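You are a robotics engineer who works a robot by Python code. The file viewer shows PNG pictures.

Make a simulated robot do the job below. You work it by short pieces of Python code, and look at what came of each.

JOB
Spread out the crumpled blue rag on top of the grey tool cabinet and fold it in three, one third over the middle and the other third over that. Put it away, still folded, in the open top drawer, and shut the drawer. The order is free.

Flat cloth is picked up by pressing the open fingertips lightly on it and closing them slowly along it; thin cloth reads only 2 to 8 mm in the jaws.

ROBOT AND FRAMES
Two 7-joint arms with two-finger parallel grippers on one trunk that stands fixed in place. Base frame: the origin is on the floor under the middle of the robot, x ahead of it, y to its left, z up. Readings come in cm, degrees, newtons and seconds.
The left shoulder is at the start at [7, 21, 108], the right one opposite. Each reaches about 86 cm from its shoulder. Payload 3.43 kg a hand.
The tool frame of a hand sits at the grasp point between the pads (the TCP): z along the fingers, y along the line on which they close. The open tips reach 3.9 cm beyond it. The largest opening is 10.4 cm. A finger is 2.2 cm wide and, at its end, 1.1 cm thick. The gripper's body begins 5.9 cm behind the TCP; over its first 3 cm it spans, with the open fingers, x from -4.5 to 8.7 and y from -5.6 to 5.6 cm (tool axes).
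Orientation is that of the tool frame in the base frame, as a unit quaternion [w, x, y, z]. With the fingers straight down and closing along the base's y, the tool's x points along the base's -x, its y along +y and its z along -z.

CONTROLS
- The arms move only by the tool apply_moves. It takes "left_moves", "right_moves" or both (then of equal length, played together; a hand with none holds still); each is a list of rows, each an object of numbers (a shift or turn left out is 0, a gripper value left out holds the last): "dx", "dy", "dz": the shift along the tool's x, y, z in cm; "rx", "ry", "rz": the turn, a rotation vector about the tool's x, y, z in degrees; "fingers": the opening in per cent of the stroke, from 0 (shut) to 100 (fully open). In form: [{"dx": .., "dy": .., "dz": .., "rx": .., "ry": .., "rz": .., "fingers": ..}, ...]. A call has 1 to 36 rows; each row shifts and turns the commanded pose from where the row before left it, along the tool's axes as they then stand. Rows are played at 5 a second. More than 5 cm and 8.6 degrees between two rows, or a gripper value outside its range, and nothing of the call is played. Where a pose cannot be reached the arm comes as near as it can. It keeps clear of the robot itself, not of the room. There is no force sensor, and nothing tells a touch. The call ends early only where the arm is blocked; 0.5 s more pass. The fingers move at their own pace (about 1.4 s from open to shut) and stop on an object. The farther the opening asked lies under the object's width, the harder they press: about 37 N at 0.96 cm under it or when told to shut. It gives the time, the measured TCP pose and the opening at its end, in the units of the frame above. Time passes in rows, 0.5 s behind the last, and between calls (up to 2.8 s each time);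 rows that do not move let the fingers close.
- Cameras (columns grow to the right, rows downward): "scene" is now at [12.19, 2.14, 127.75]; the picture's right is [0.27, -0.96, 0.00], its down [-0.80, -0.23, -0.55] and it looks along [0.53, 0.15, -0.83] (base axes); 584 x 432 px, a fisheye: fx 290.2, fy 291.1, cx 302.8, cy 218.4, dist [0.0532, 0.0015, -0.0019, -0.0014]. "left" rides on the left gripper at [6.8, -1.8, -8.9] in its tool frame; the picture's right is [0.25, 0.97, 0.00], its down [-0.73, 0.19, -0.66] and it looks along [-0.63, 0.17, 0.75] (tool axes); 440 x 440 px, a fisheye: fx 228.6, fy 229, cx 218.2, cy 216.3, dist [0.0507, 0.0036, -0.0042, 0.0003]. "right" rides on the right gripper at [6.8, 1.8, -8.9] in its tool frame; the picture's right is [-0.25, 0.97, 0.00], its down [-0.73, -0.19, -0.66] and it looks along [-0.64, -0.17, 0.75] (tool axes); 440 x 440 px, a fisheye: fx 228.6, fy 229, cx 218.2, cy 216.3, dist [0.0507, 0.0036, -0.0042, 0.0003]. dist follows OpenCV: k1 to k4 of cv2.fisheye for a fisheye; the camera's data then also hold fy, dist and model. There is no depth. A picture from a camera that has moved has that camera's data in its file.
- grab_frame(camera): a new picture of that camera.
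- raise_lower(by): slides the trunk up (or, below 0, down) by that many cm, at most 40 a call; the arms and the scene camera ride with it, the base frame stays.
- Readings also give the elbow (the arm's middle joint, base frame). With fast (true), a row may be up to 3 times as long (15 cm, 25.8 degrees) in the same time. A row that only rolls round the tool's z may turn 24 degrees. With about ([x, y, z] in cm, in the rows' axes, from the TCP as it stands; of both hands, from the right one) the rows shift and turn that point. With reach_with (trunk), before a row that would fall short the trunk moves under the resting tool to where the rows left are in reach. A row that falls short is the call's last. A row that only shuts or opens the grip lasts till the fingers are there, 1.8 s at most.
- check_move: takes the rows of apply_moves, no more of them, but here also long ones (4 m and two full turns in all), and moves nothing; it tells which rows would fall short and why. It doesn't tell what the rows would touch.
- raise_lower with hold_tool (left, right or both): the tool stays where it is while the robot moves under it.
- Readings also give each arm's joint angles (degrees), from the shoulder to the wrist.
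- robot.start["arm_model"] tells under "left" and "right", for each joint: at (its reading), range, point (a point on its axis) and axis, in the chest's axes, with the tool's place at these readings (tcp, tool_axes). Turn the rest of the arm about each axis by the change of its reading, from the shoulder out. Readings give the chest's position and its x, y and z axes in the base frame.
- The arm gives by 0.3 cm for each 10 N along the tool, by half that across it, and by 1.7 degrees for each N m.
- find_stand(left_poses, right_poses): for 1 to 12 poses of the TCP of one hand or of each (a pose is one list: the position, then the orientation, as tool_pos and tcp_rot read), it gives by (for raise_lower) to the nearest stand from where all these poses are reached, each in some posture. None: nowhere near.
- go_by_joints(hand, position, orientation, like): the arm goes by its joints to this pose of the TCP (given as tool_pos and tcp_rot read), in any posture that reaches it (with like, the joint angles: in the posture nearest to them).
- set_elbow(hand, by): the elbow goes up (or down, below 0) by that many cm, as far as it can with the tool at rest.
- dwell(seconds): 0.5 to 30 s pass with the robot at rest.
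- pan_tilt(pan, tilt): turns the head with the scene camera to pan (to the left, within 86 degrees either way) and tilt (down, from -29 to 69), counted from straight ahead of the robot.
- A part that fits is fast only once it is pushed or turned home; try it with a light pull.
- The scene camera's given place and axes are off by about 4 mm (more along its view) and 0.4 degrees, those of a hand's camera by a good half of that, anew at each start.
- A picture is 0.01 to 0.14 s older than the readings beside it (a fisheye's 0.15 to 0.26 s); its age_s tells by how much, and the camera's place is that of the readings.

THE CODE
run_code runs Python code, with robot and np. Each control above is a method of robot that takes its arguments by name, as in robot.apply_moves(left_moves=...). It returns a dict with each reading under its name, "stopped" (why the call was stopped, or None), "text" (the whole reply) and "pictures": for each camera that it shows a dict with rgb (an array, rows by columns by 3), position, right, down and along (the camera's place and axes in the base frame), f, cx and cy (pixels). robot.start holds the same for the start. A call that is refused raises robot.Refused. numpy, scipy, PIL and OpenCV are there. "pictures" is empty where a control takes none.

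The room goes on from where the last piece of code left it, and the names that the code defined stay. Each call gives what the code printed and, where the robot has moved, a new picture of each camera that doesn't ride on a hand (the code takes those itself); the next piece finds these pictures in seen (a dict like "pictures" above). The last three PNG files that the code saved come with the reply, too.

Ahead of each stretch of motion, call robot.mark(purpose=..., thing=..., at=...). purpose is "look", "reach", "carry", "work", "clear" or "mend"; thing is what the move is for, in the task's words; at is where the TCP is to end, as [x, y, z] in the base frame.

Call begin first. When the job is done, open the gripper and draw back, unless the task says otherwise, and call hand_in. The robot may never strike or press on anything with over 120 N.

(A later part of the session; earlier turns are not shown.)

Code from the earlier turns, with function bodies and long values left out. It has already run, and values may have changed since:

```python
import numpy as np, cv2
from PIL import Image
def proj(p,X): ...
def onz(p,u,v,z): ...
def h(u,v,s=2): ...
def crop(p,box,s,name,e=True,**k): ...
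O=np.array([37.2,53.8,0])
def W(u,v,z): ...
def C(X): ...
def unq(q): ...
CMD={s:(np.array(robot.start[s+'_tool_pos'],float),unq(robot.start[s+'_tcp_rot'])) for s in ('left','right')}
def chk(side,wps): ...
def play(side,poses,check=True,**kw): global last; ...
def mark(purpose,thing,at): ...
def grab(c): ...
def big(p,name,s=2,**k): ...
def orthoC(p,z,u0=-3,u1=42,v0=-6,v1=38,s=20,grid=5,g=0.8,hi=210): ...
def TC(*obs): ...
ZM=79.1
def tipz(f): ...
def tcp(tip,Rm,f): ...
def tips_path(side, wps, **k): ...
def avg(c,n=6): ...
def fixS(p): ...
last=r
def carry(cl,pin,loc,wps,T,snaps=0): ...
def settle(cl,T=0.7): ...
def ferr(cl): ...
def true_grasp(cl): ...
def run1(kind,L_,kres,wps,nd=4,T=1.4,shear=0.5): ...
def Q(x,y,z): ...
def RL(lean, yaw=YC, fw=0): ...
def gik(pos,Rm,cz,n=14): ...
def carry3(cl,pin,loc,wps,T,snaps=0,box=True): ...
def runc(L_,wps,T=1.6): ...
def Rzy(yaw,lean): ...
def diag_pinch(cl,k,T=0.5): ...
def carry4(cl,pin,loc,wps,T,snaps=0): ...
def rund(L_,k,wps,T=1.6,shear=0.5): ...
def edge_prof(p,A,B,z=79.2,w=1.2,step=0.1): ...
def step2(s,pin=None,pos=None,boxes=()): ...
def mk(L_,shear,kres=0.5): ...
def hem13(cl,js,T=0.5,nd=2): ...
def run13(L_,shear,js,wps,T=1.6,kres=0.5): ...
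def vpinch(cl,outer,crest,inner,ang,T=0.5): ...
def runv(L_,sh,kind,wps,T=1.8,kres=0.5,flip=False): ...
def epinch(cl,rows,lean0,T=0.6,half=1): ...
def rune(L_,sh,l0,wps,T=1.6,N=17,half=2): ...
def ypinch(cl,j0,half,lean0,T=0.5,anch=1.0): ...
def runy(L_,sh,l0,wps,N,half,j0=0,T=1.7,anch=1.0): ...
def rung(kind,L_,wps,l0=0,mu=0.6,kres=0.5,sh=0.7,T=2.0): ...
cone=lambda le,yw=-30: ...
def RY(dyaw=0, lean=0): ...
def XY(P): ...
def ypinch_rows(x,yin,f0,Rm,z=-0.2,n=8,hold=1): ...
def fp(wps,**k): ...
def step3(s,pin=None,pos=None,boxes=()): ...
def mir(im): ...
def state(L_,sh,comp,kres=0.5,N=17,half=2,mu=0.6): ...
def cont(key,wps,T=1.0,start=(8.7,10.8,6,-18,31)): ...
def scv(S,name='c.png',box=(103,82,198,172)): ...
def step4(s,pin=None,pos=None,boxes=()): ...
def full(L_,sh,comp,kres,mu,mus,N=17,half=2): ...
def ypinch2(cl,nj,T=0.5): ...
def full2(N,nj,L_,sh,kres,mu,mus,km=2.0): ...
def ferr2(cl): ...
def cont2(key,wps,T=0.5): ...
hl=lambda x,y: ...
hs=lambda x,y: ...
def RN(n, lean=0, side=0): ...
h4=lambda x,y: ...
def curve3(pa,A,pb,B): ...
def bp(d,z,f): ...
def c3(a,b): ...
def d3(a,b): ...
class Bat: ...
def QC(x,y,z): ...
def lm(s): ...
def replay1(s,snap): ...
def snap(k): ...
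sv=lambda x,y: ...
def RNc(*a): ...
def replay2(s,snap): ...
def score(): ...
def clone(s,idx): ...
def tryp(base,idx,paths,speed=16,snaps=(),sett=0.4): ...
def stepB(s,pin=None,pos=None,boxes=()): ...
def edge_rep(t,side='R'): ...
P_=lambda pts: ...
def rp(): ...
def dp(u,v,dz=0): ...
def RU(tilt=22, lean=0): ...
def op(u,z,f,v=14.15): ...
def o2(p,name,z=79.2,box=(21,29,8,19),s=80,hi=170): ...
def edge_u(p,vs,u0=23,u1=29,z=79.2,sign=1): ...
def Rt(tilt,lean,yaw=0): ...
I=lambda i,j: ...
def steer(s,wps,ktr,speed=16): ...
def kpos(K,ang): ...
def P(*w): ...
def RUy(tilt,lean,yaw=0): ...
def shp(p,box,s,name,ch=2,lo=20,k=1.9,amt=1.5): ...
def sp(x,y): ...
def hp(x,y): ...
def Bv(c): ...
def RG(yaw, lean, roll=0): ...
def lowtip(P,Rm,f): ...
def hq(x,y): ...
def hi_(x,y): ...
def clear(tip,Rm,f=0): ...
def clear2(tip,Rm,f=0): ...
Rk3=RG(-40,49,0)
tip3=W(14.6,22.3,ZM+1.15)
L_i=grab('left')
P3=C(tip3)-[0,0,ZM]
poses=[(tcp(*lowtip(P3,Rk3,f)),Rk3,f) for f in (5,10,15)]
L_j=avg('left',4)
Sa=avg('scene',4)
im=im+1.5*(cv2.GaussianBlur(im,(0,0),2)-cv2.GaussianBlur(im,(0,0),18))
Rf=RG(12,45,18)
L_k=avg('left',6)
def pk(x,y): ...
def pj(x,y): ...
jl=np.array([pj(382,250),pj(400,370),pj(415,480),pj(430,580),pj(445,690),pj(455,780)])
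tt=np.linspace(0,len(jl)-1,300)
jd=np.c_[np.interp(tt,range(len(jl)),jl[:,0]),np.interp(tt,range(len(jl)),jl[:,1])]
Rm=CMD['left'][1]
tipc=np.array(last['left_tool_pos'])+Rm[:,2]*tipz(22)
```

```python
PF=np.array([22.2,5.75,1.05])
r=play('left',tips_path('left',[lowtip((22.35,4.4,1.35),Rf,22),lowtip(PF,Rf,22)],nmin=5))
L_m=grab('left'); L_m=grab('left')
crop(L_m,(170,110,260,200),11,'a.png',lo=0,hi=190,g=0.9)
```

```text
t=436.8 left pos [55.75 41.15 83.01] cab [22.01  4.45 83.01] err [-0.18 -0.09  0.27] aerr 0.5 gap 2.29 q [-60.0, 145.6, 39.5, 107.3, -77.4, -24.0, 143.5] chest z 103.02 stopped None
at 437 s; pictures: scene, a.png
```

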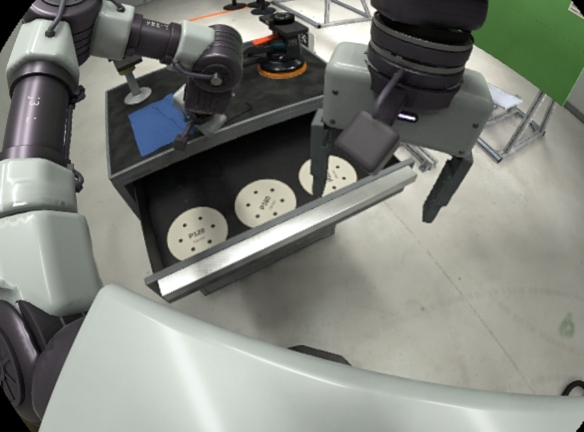

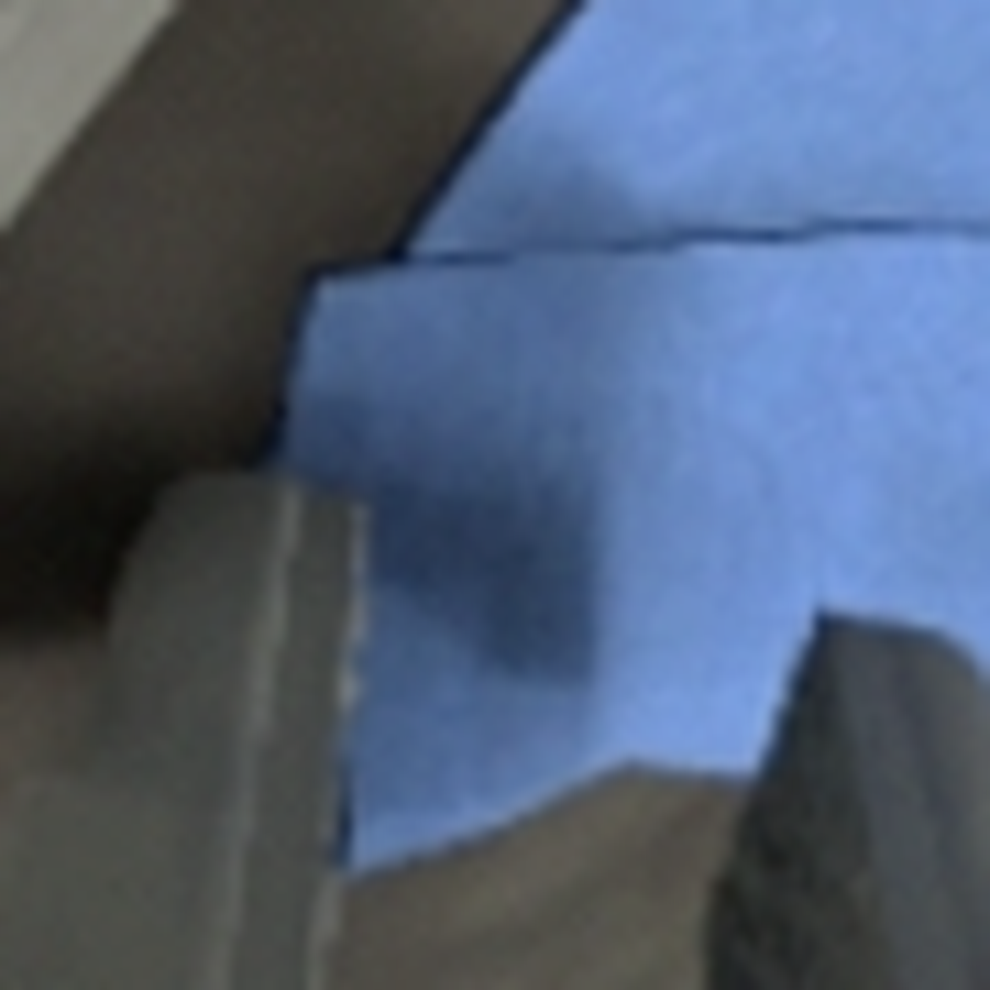

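```python
mark('mend','blue rag',tcp(*lowtip((22.5,3.9,1.5),Rf,22)))
r=play('left',tips_path('left',[lowtip((22.3,5.2,1.45),Rf,22),lowtip((22.5,3.8,1.5),Rf,22)],nmin=4))
L_m=grab('left'); L_m=avg('left',5)
crop(L_m,(170,100,260,190),11,'a.png',lo=0,hi=190,g=0.9); print(C(L_m['position']))
```

```text
t=437.8 left pos [54.62 39.7  83.42] cab [22.26  2.63 83.42] err [-0.13  0.04  0.23] aerr 0.6 gap 2.29 q [-59.3, 147.1, 39.9, 111.1, -79.7, -23.2, 148.6] chest z 103.02 stopped None
[18.60830263 -7.44292102 86.9       ]
at 438 s; pictures: scene, a.png
```

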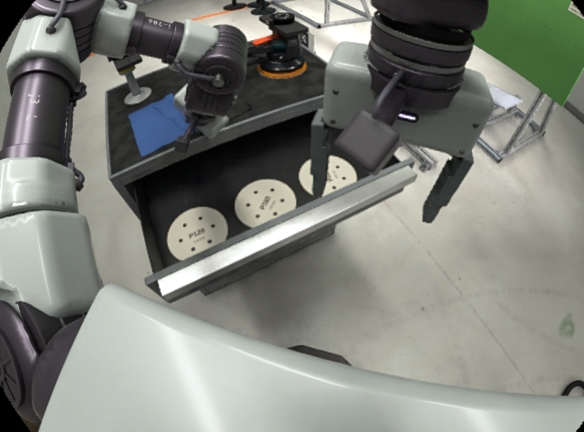

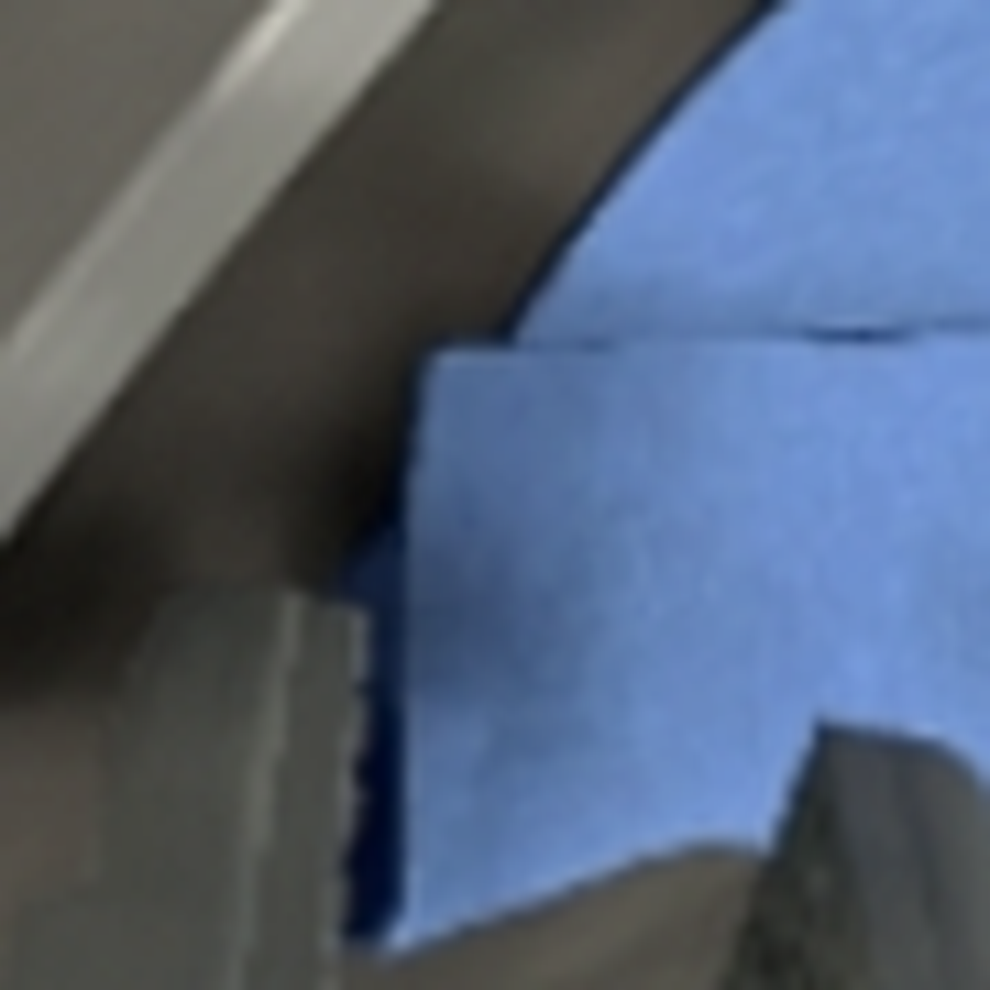

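```python
Rf3=RG(18,30,8); PF=np.array([22.4,5.25,0.55])
mark('reach','blue rag',tcp(*lowtip(PF,Rf3,22)))
r=play('left',tips_path('left',[lowtip((22.65,4.2,1.6),Rf3,22),lowtip((22.55,4.8,0.85),Rf3,22)],nmin=6))
L_m=grab('left'); L_m=avg('left',3)
crop(L_m,(170,100,260,190),11,'a.png',lo=0,hi=190,g=0.9)
def lowmeas(f):
    Rq=unq(last['left_tcp_rot']); return (C(np.array(last['left_tool_pos'])+Rq[:,2]*tipz(f)-Rq[:,1]*f*0.052)-[0,0,ZM]).round(2)
print(lowmeas(22))
```

```text
t=439.5 left pos [56.03 40.84 82.89] cab [22.42  4.44 82.89] err [-0.06  0.04  0.14] aerr 0.3 gap 2.29 q [-57.6, 143.0, 40.7, 98.3, -72.1, -6.0, 124.9] chest z 103.07 stopped None
[22.49  4.79  0.99]
at 439 s; pictures: scene, a.png
```

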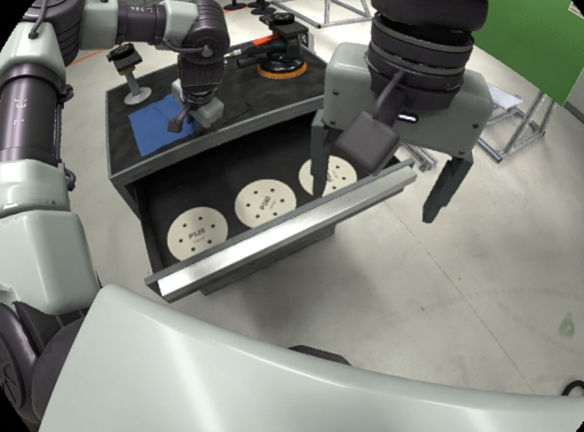

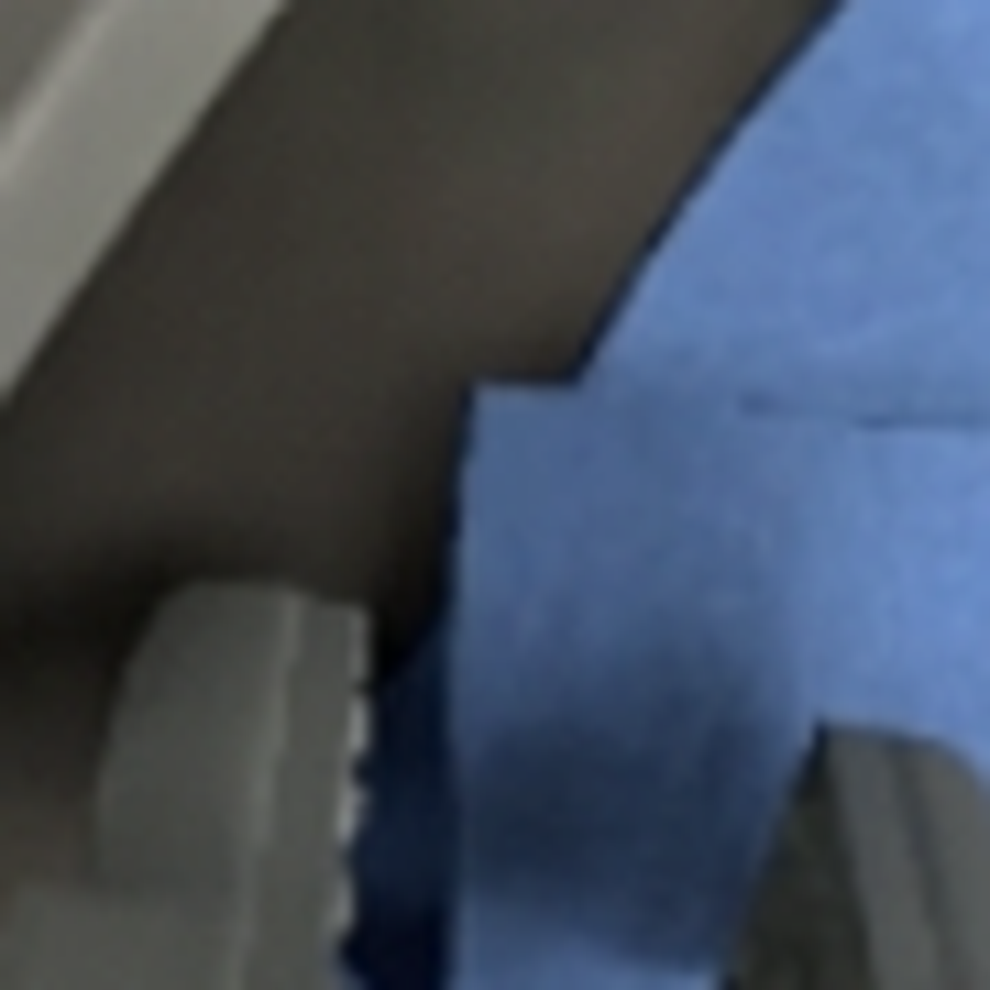

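```python
PF=np.array([22.25,5.5,0.56])
r=play('left',[(tcp(*lowtip(p,Rf3,22)),Rf3,22) for p in [(22.52,4.92,0.62),(22.45,5.1,0.56),(22.35,5.3,0.56),PF]])
L_m=grab('left'); L_m=avg('left',2)
crop(L_m,(170,120,260,210),11,'a.png',lo=0,hi=190,g=0.9); print(lowmeas(22))
```

```text
t=440.6 left pos [56.36 41.29 82.54] cab [22.33  4.99 82.54] err [-0.03 -0.22  0.08] aerr 0.3 gap 2.29 q [-58.1, 142.8, 40.3, 97.1, -71.3, -6.2, 123.6] chest z 103.07 stopped None
[22.4   5.34  0.64]
at 441 s; pictures: scene, a.png
```

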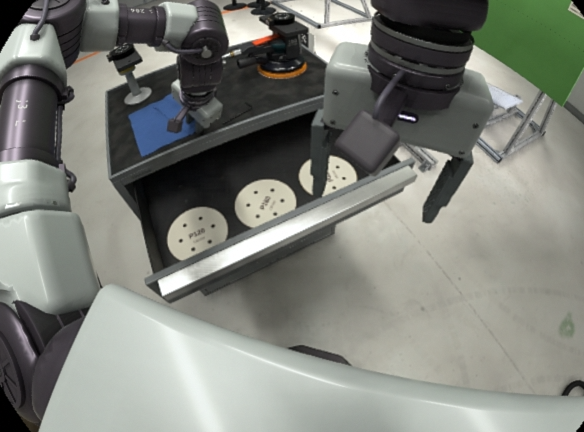

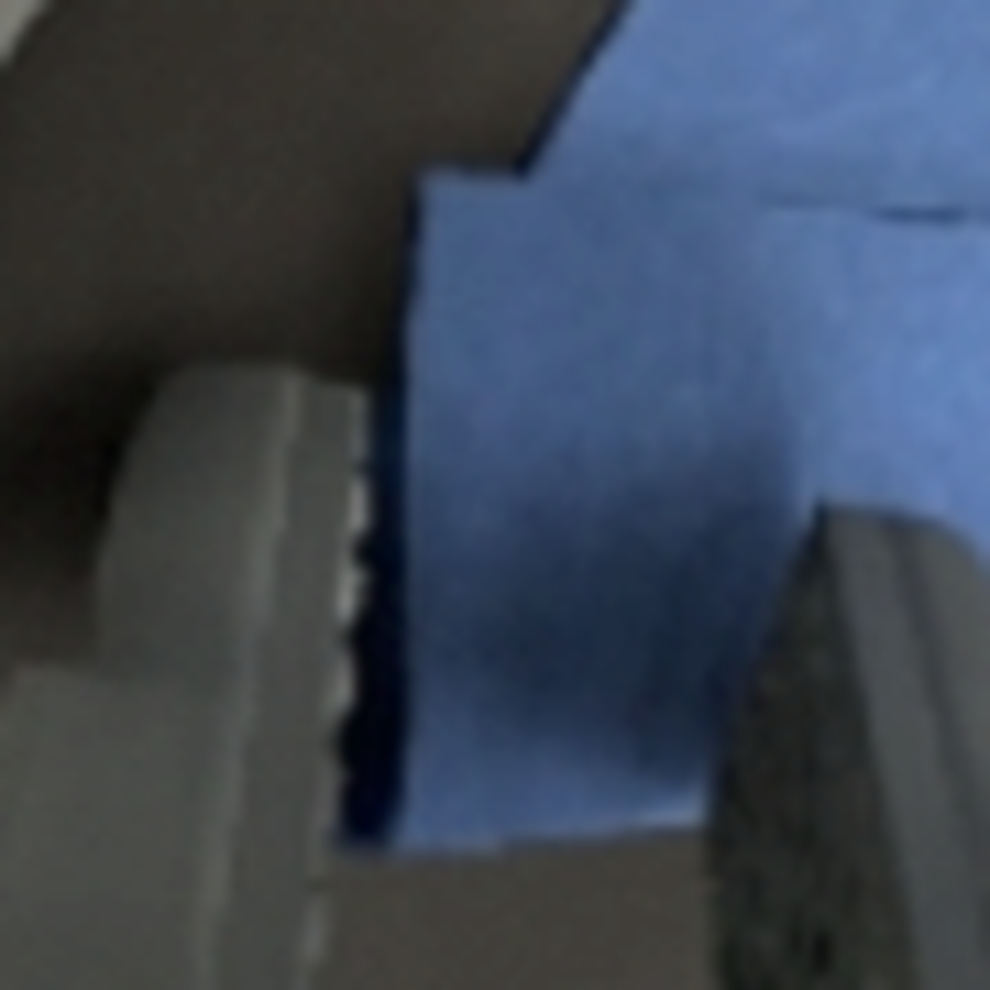

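```python
PF=np.array([22.15,5.75,0.6])
poses=[(tcp(*lowtip(PF,Rf3,f)),Rf3,f) for f in (22,18,14,10,7,4,1,0,0,0)]
r=play('left',poses)
L_m=grab('left')
crop(L_m,(170,120,260,210),11,'a.png',lo=0,hi=190,g=0.9); print(lowmeas(0))
```

```text
t=447.7 left pos [56.24 40.74 81.77] cab [22.64  4.52 81.77] err [-0.03 -0.24  0.16] aerr 0.8 gap 0.18 q [-59.1, 143.2, 40.3, 97.6, -70.7, -7.1, 125.0] chest z 103.07 stopped None
[22.32  5.58  0.76]
at 448 s; pictures: scene, a.png
```

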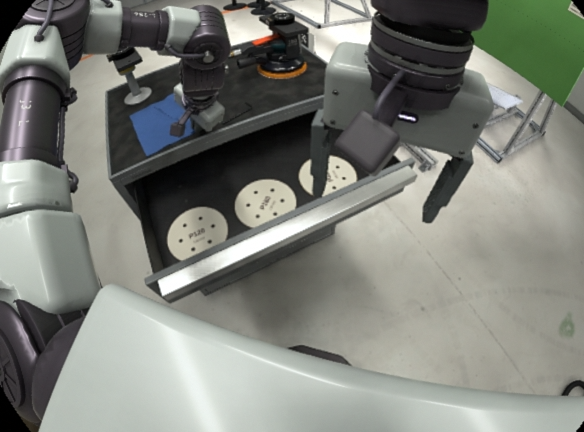

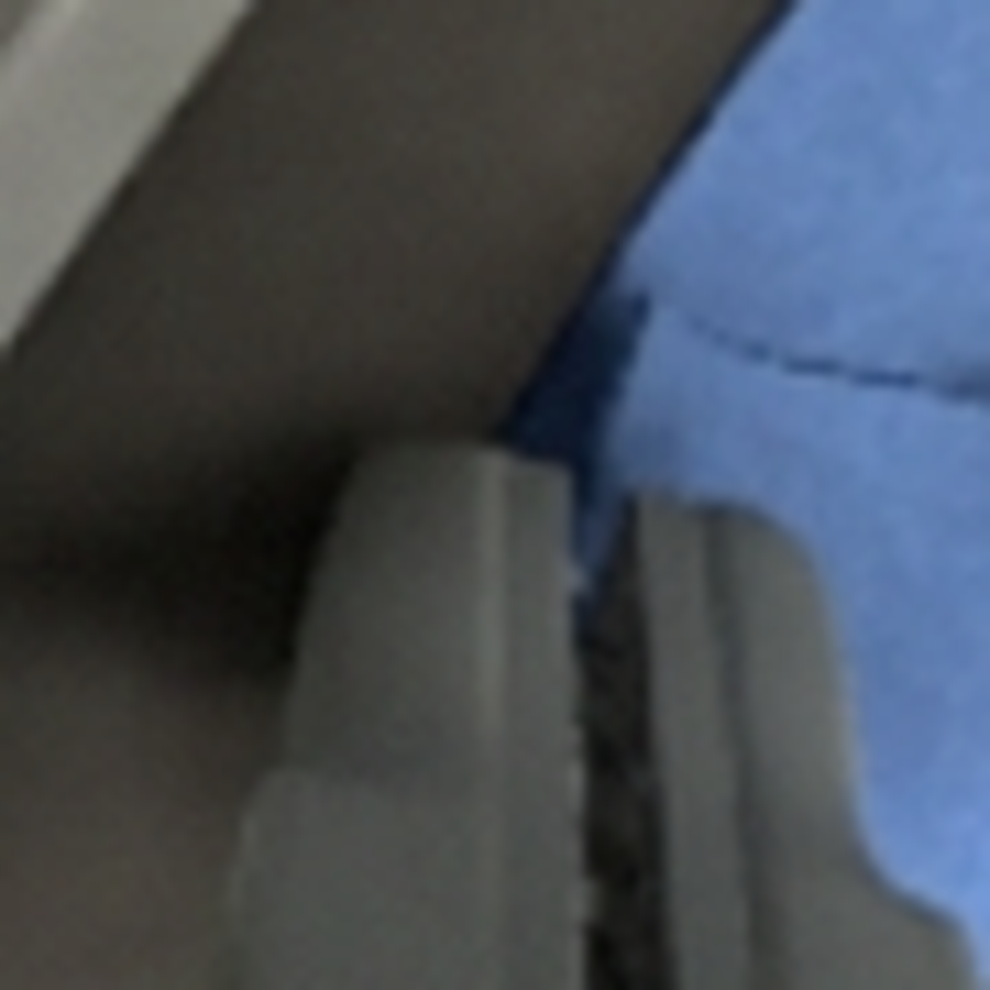

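```python
Rf4=RG(-5,38,-12)
mark('work','blue rag',tcp(W(16.0,4.8,ZM+1.1),Rf4,0))
r=play('left',tips_path('left',[(W(21.4,5.5,ZM+2.8),RG(12,32,0),0),(W(18.6,5.1,ZM+3.8),RG(3,36,-8),0),(W(16.2,4.8,ZM+2.6),Rf4,0)],nmin=8))
L_m=grab('left'); L_m=avg('left',2); big(L_m,'b.png',hi=190)
Sa=avg('scene',4); crop(Sa,(125,73,215,163),10,'a.png',lo=0,hi=150,g=0.9)
def oh(p,name='c.png',z=79.4,box=(2,28,0,28),s=32):
    im=np.array(orthoC(p,z,u0=box[0],u1=box[1],v0=box[2],v1=box[3],s=s,hi=190,g=1)).astype(np.float32)
    im=im+1.5*(cv2.GaussianBlur(im,(0,0),2)-cv2.GaussianBlur(im,(0,0),18))
    Image.fromarray(np.clip(im,0,255).astype(np.uint8)).save(name); print(C(p['position']).round(2))
oh(L_m)
```

```text
t=450.0 left pos [50.81 44.59 83.45] cab [16.1   3.32 83.45] err [-0.08 -0.1   0.01] aerr 0.3 gap 0.16 q [-45.8, 125.9, 32.1, 119.6, -64.7, -26.7, 83.8] chest z 103.01 stopped None
[ 8.55 -1.8  90.27]
at 450 s; pictures: scene, b.png, a.png, c.png
```

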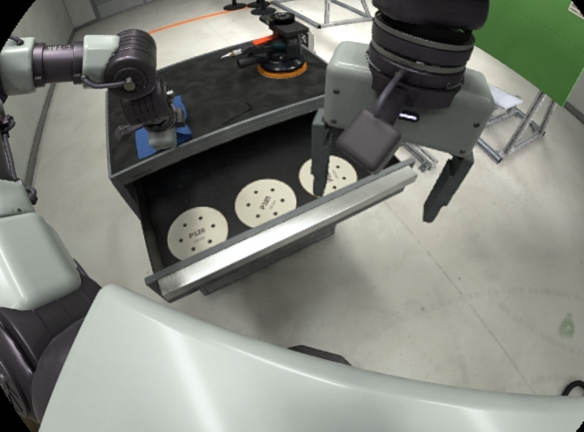

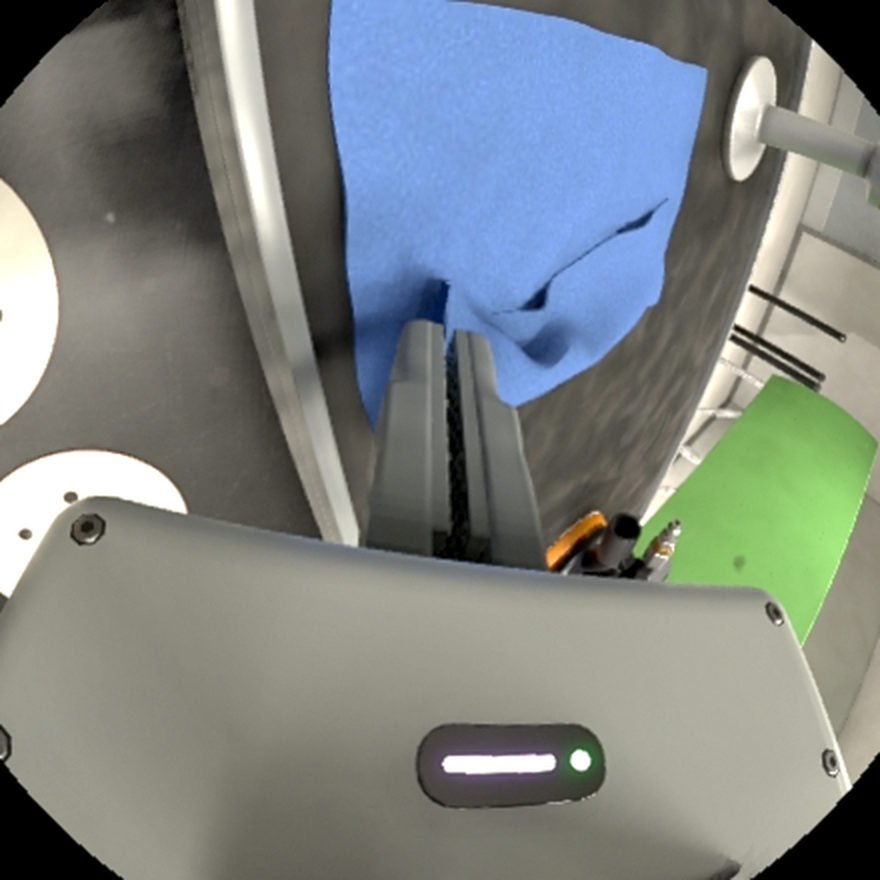

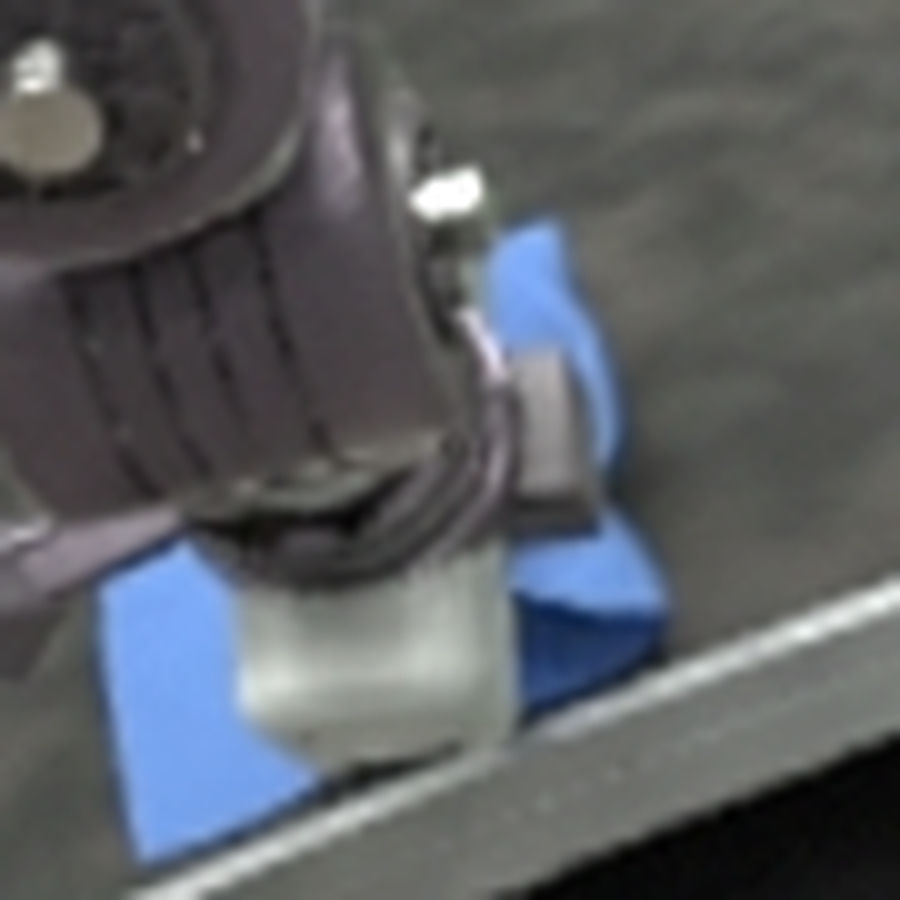

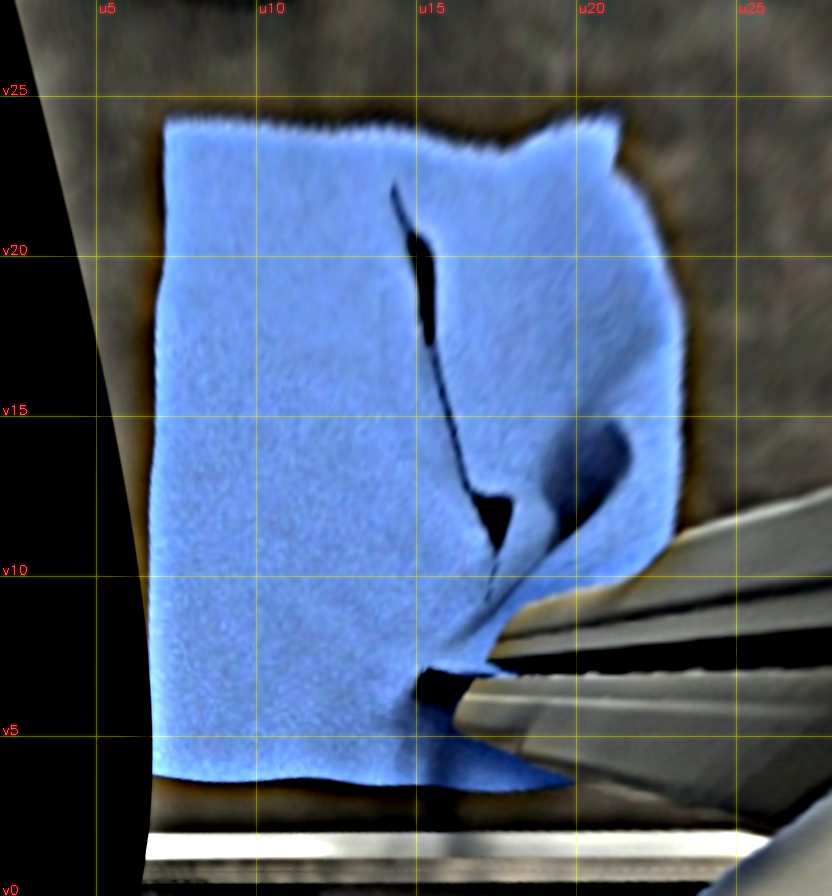

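```python
Rf5=RG(-8,32,-12); P5=np.array([15.8,4.45,1.05])
r=play('left',tips_path('left',[lowtip(P5,Rf5,0)],nmin=5)+[(tcp(*lowtip(P5,Rf5,f)),Rf5,f) for f in (0,5,10,14)])
L_m=grab('left'); big(L_m,'b.png',hi=190); oh(L_m)
```

```text
t=452.2 left pos [50.85 44.91 82.46] cab [15.89  3.57 82.46] err [-0.1  -0.15 -0.14] aerr 0.7 gap 1.42 q [-45.2, 122.9, 32.2, 115.9, -61.6, -19.7, 74.3] chest z 103.01 stopped None
[ 8.24 -0.52 89.7 ]
at 452 s; pictures: scene, b.png, c.png
```

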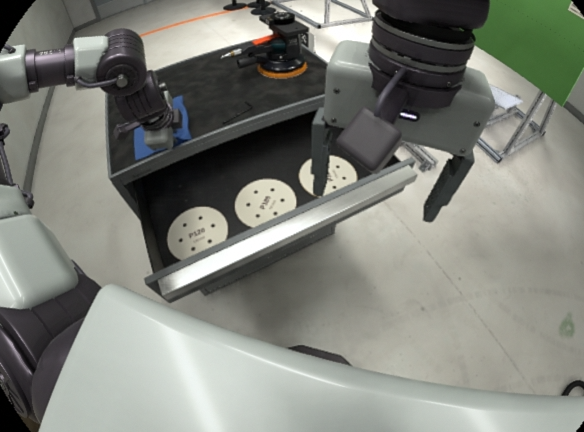

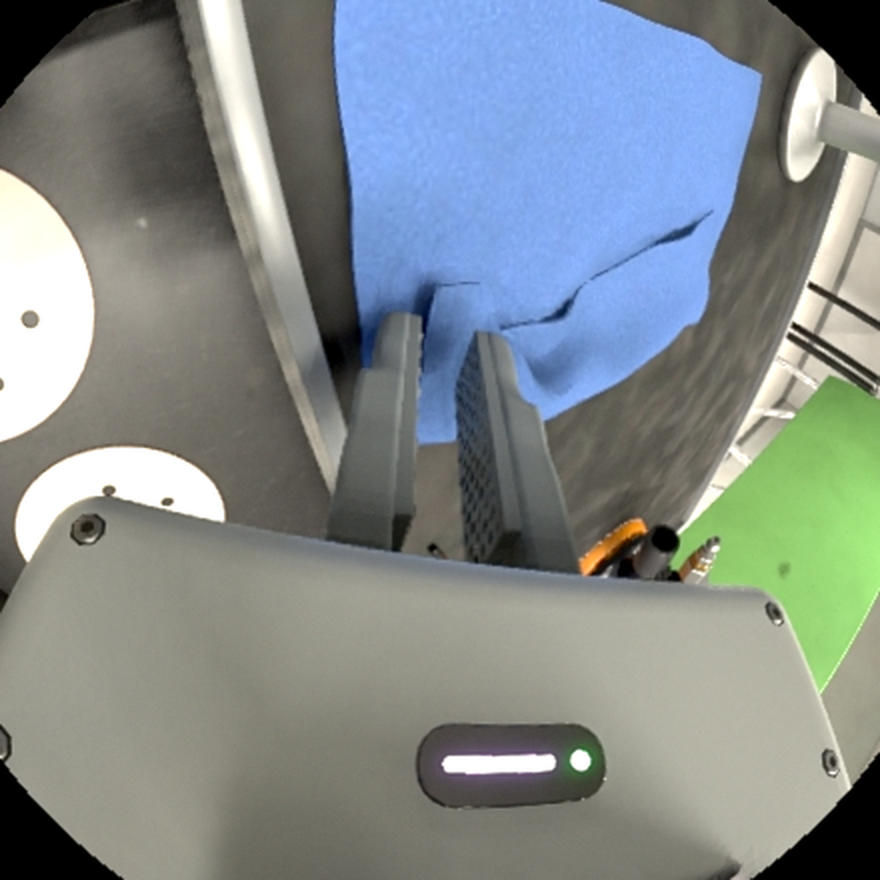

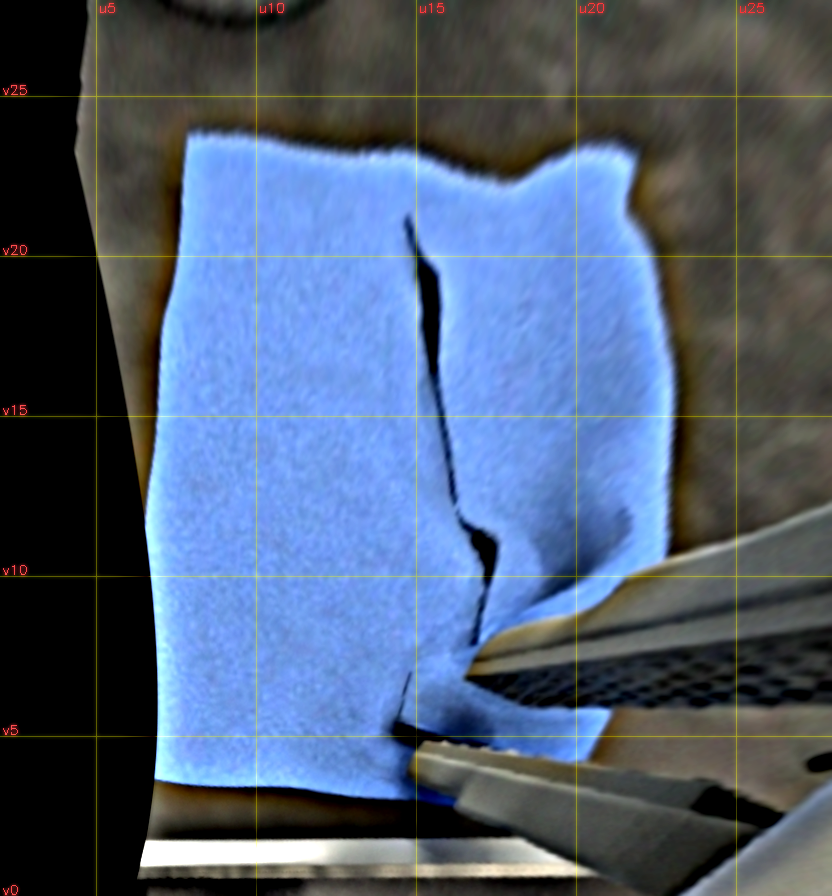

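```python
Rm5=RU(18,-35)
mark('reach','blue rag',tcp(W(16.5,11,ZM+1.2),Rm5,18))
r=play('left',tips_path('left',[lowtip(P5+[-0.2,-1.0,1.3],Rf5,14),(W(14.6,5.5,ZM+5.5),RG(-25,32,-25),18),(W(11.5,11.5,ZM+5.5),Rm5,18)]))
L_n=grab('left'); L_n=avg('left',4); big(L_n,'b.png',hi=190); oh(L_n)
Sa=avg('scene',6); crop(Sa,(125,83,205,168),11,'a.png',lo=0,hi=150,g=0.9)
```

```text
t=458.3 left pos [51.78 53.94 86.49] cab [10.08 10.54 86.49] err [-0.17 -0.09 -0.07] aerr 0.4 gap 1.91 q [-36.5, 96.1, 40.7, 91.1, -54.7, 11.0, 150.3] chest z 103.06 stopped None
[ 7.89  1.47 92.84]
at 458 s; pictures: scene, b.png, c.png, a.png
```

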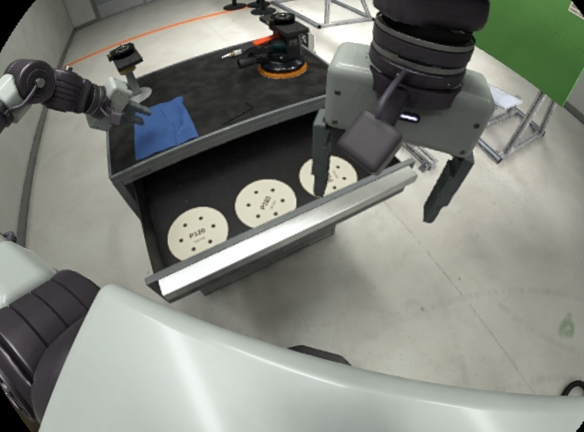

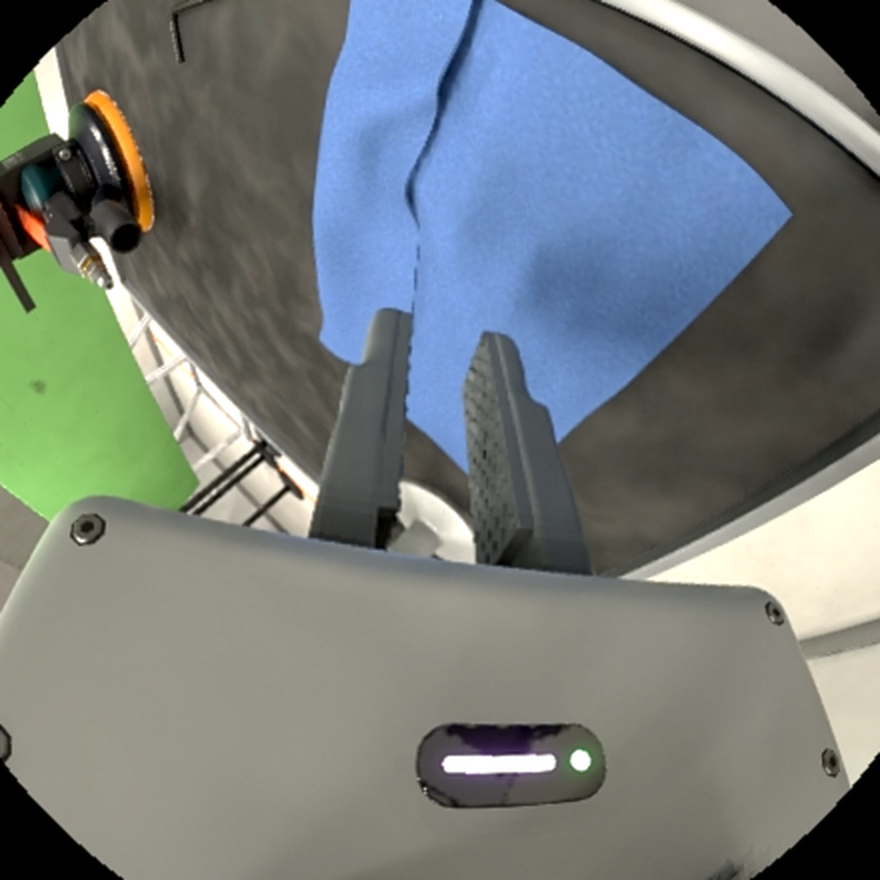

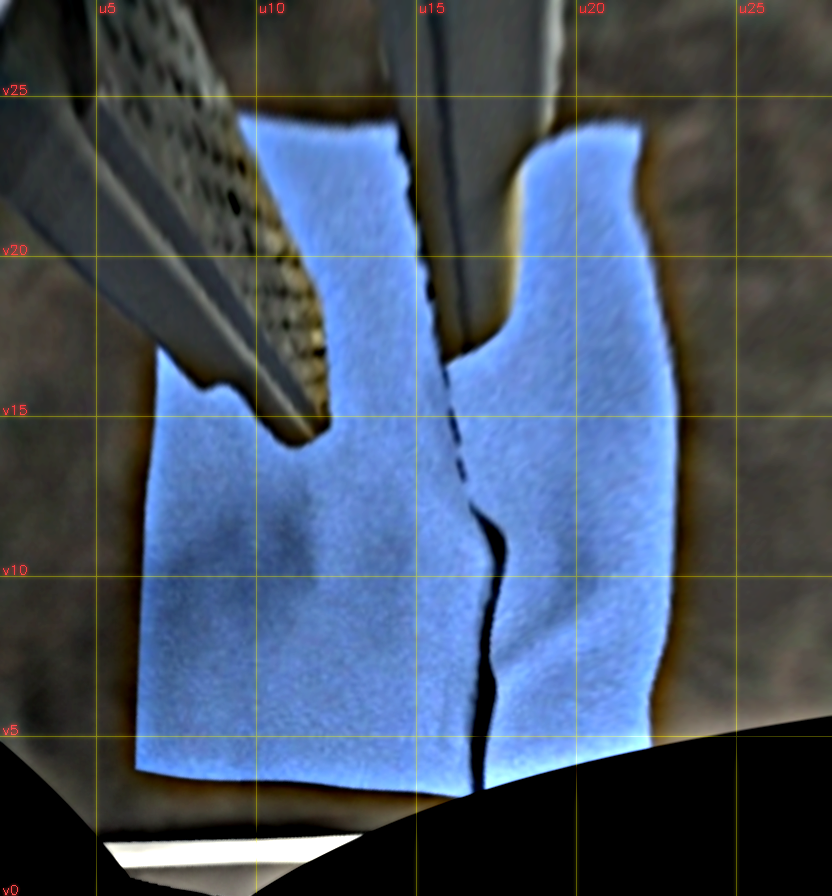

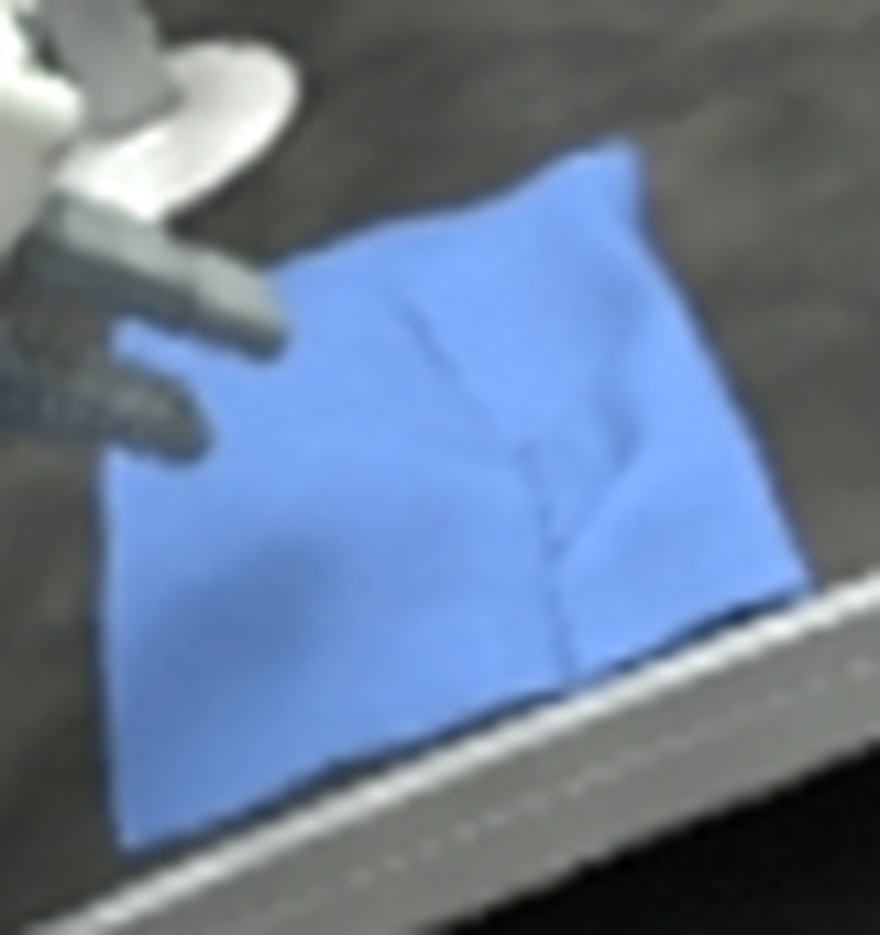

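```python
Sa=avg('scene',12); Sf=fixS(Sa)
im=np.array(orthoC(Sf,79.3,u0=2,u1=28,v0=0,v1=28,s=32,hi=150,g=1)).astype(np.float32)
im=im+2.5*(cv2.GaussianBlur(im,(0,0),4)-cv2.GaussianBlur(im,(0,0),22)); Image.fromarray(np.clip(im*0.8,0,255).astype(np.uint8)).save('a.png')
L_n=avg('left',8)
im=np.array(orthoC(L_n,79.3,u0=12,u1=24,v0=2,v1=16,s=64,grid=1,hi=190,g=1)); Image.fromarray(im).save('c.png')
```

```text
at 458 s; pictures: a.png, c.png
```

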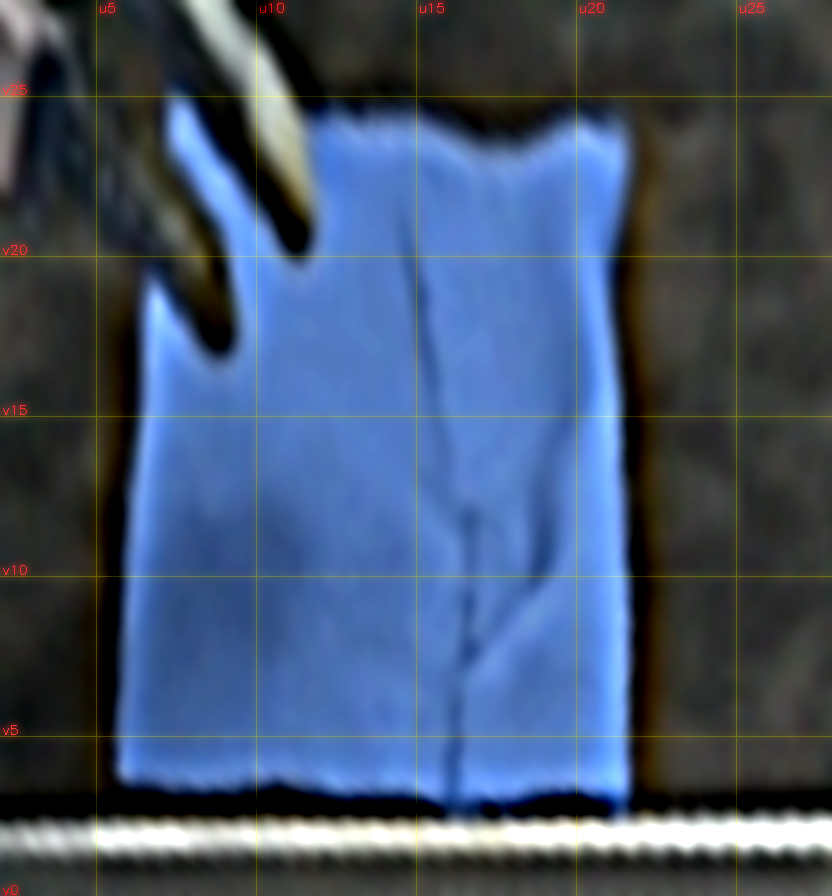

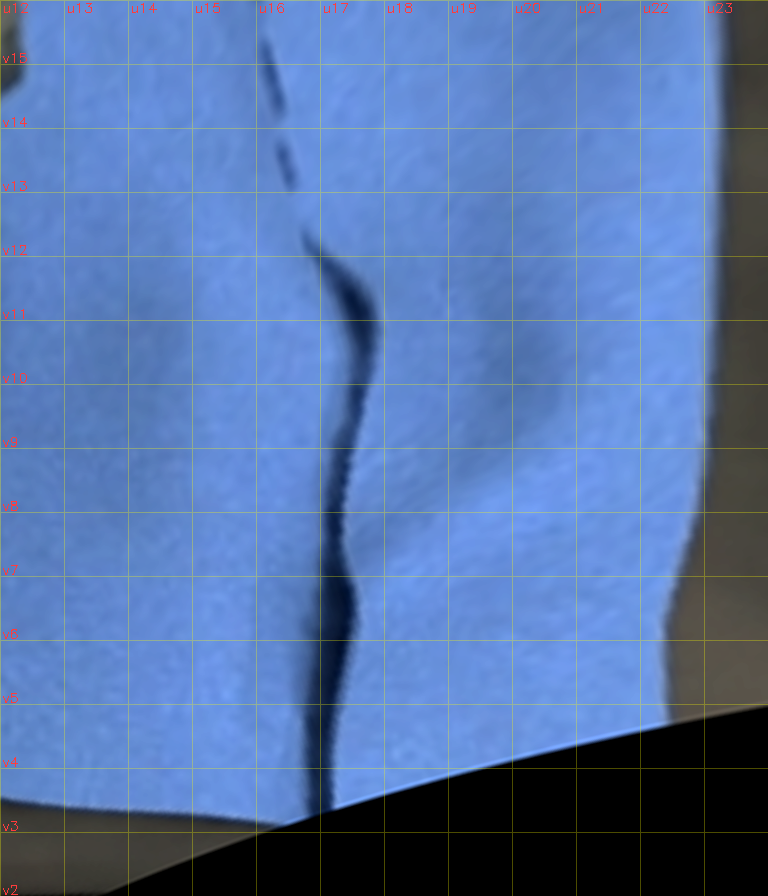

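```python
def lowL(P,Rm,f): return (W(P[0],P[1],ZM+P[2])-Rm[:,1]*(f*0.104/2),Rm,f)   # P: tip of the left (lower) pad, RU poses
def lowmeasL(f):
    Rq=unq(last['left_tcp_rot']); return (C(np.array(last['left_tool_pos'])+Rq[:,2]*tipz(f)+Rq[:,1]*f*0.052)-[0,0,ZM]).round(2)
Rm6=RU(5,-25); print(C(Rm6[:,1]+O).round(2))
print(chk('left',[(tcp(*lowL((16.4,10.1,2.0),Rm6,17)),Rm6),(tcp(*lowL((17.3,10.1,0.5),Rm6,17)),Rm6)]))
r=play('left',tips_path('left',[lowL((16.3,10.0,1.9),Rm6,17)],nmin=5))
L_o=grab('left'); L_o=avg('left',4); print(lowmeasL(17))
crop(L_o,(170,100,280,210),9,'a.png',lo=0,hi=190,g=0.9)
im=np.array(orthoC(L_o,79.3,u0=12,u1=24,v0=2,v1=16,s=64,grid=1,hi=190,g=1)); Image.fromarray(im).save('c.png'); print(C(L_o['position']))
```

```text
[-0.91 -0.   -0.42]
every row is in reach
t=460.4 left pos [54.91 48.88 83.67] cab [15.89  9.25 83.67] err [-0.5  -0.26  0.04] aerr 0.6 gap 1.81 q [-52.0, 114.6, 41.2, 81.1, -52.6, 24.8, 156.1] chest z 103.06 stopped None
[16.15  9.47  1.95]
[13.96991793  1.9528167  91.97      ]
at 460 s; pictures: scene, a.png, c.png
```

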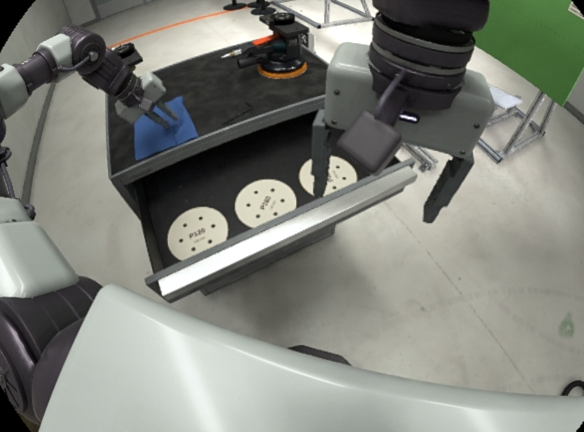

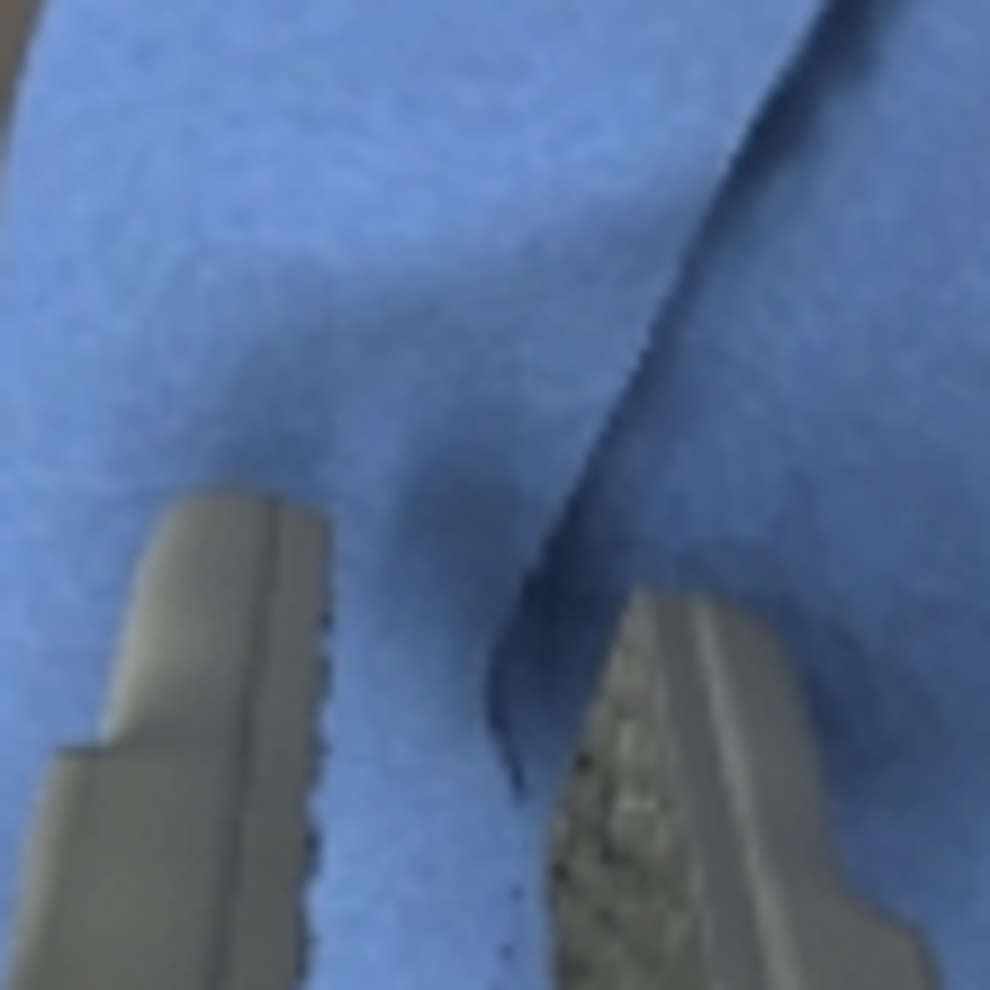

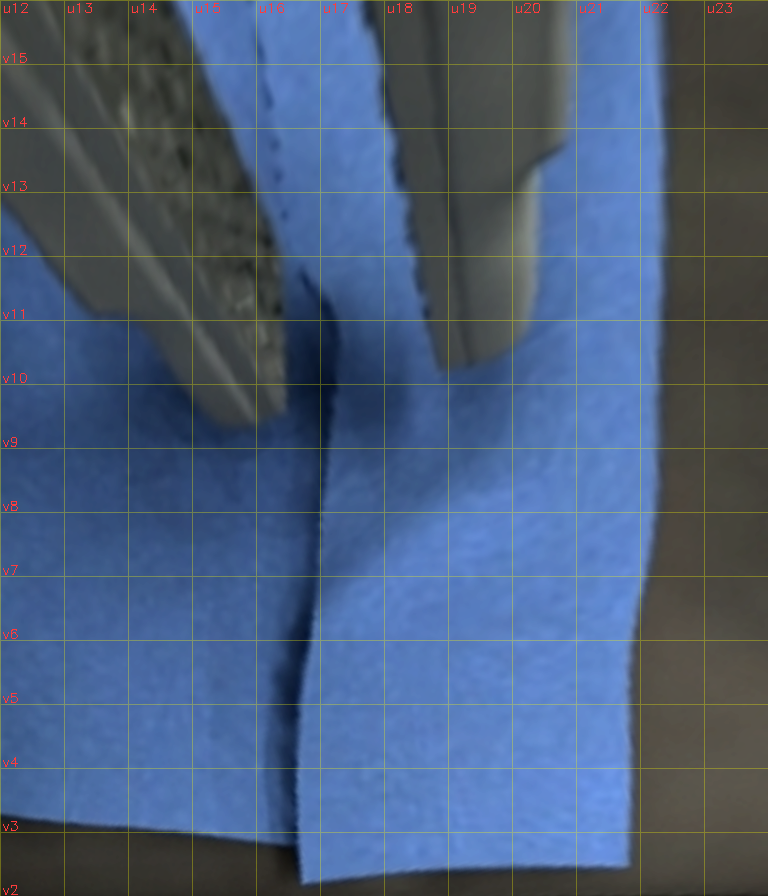

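```python
PM=np.array([17.2,10.15,0.56])
r=play('left',[(tcp(*lowL(p,Rm6,16)),Rm6,16) for p in [(16.55,10.05,1.35),(16.75,10.1,0.85),(16.9,10.15,0.58),(17.05,10.15,0.56),PM]])
L_o=grab('left'); L_o=avg('left',2); print(lowmeasL(16))
crop(L_o,(180,120,270,210),11,'a.png',lo=0,hi=190,g=0.8)
```

```text
t=461.7 left pos [55.81 48.53 82.52] cab [16.76  9.65 82.52] err [-0.31 -0.1   0.27] aerr 0.9 gap 1.6 q [-54.8, 115.5, 41.7, 80.7, -49.8, 24.2, 157.1] chest z 103.14 stopped None
[17.08  9.88  0.84]
at 462 s; pictures: scene, a.png
```

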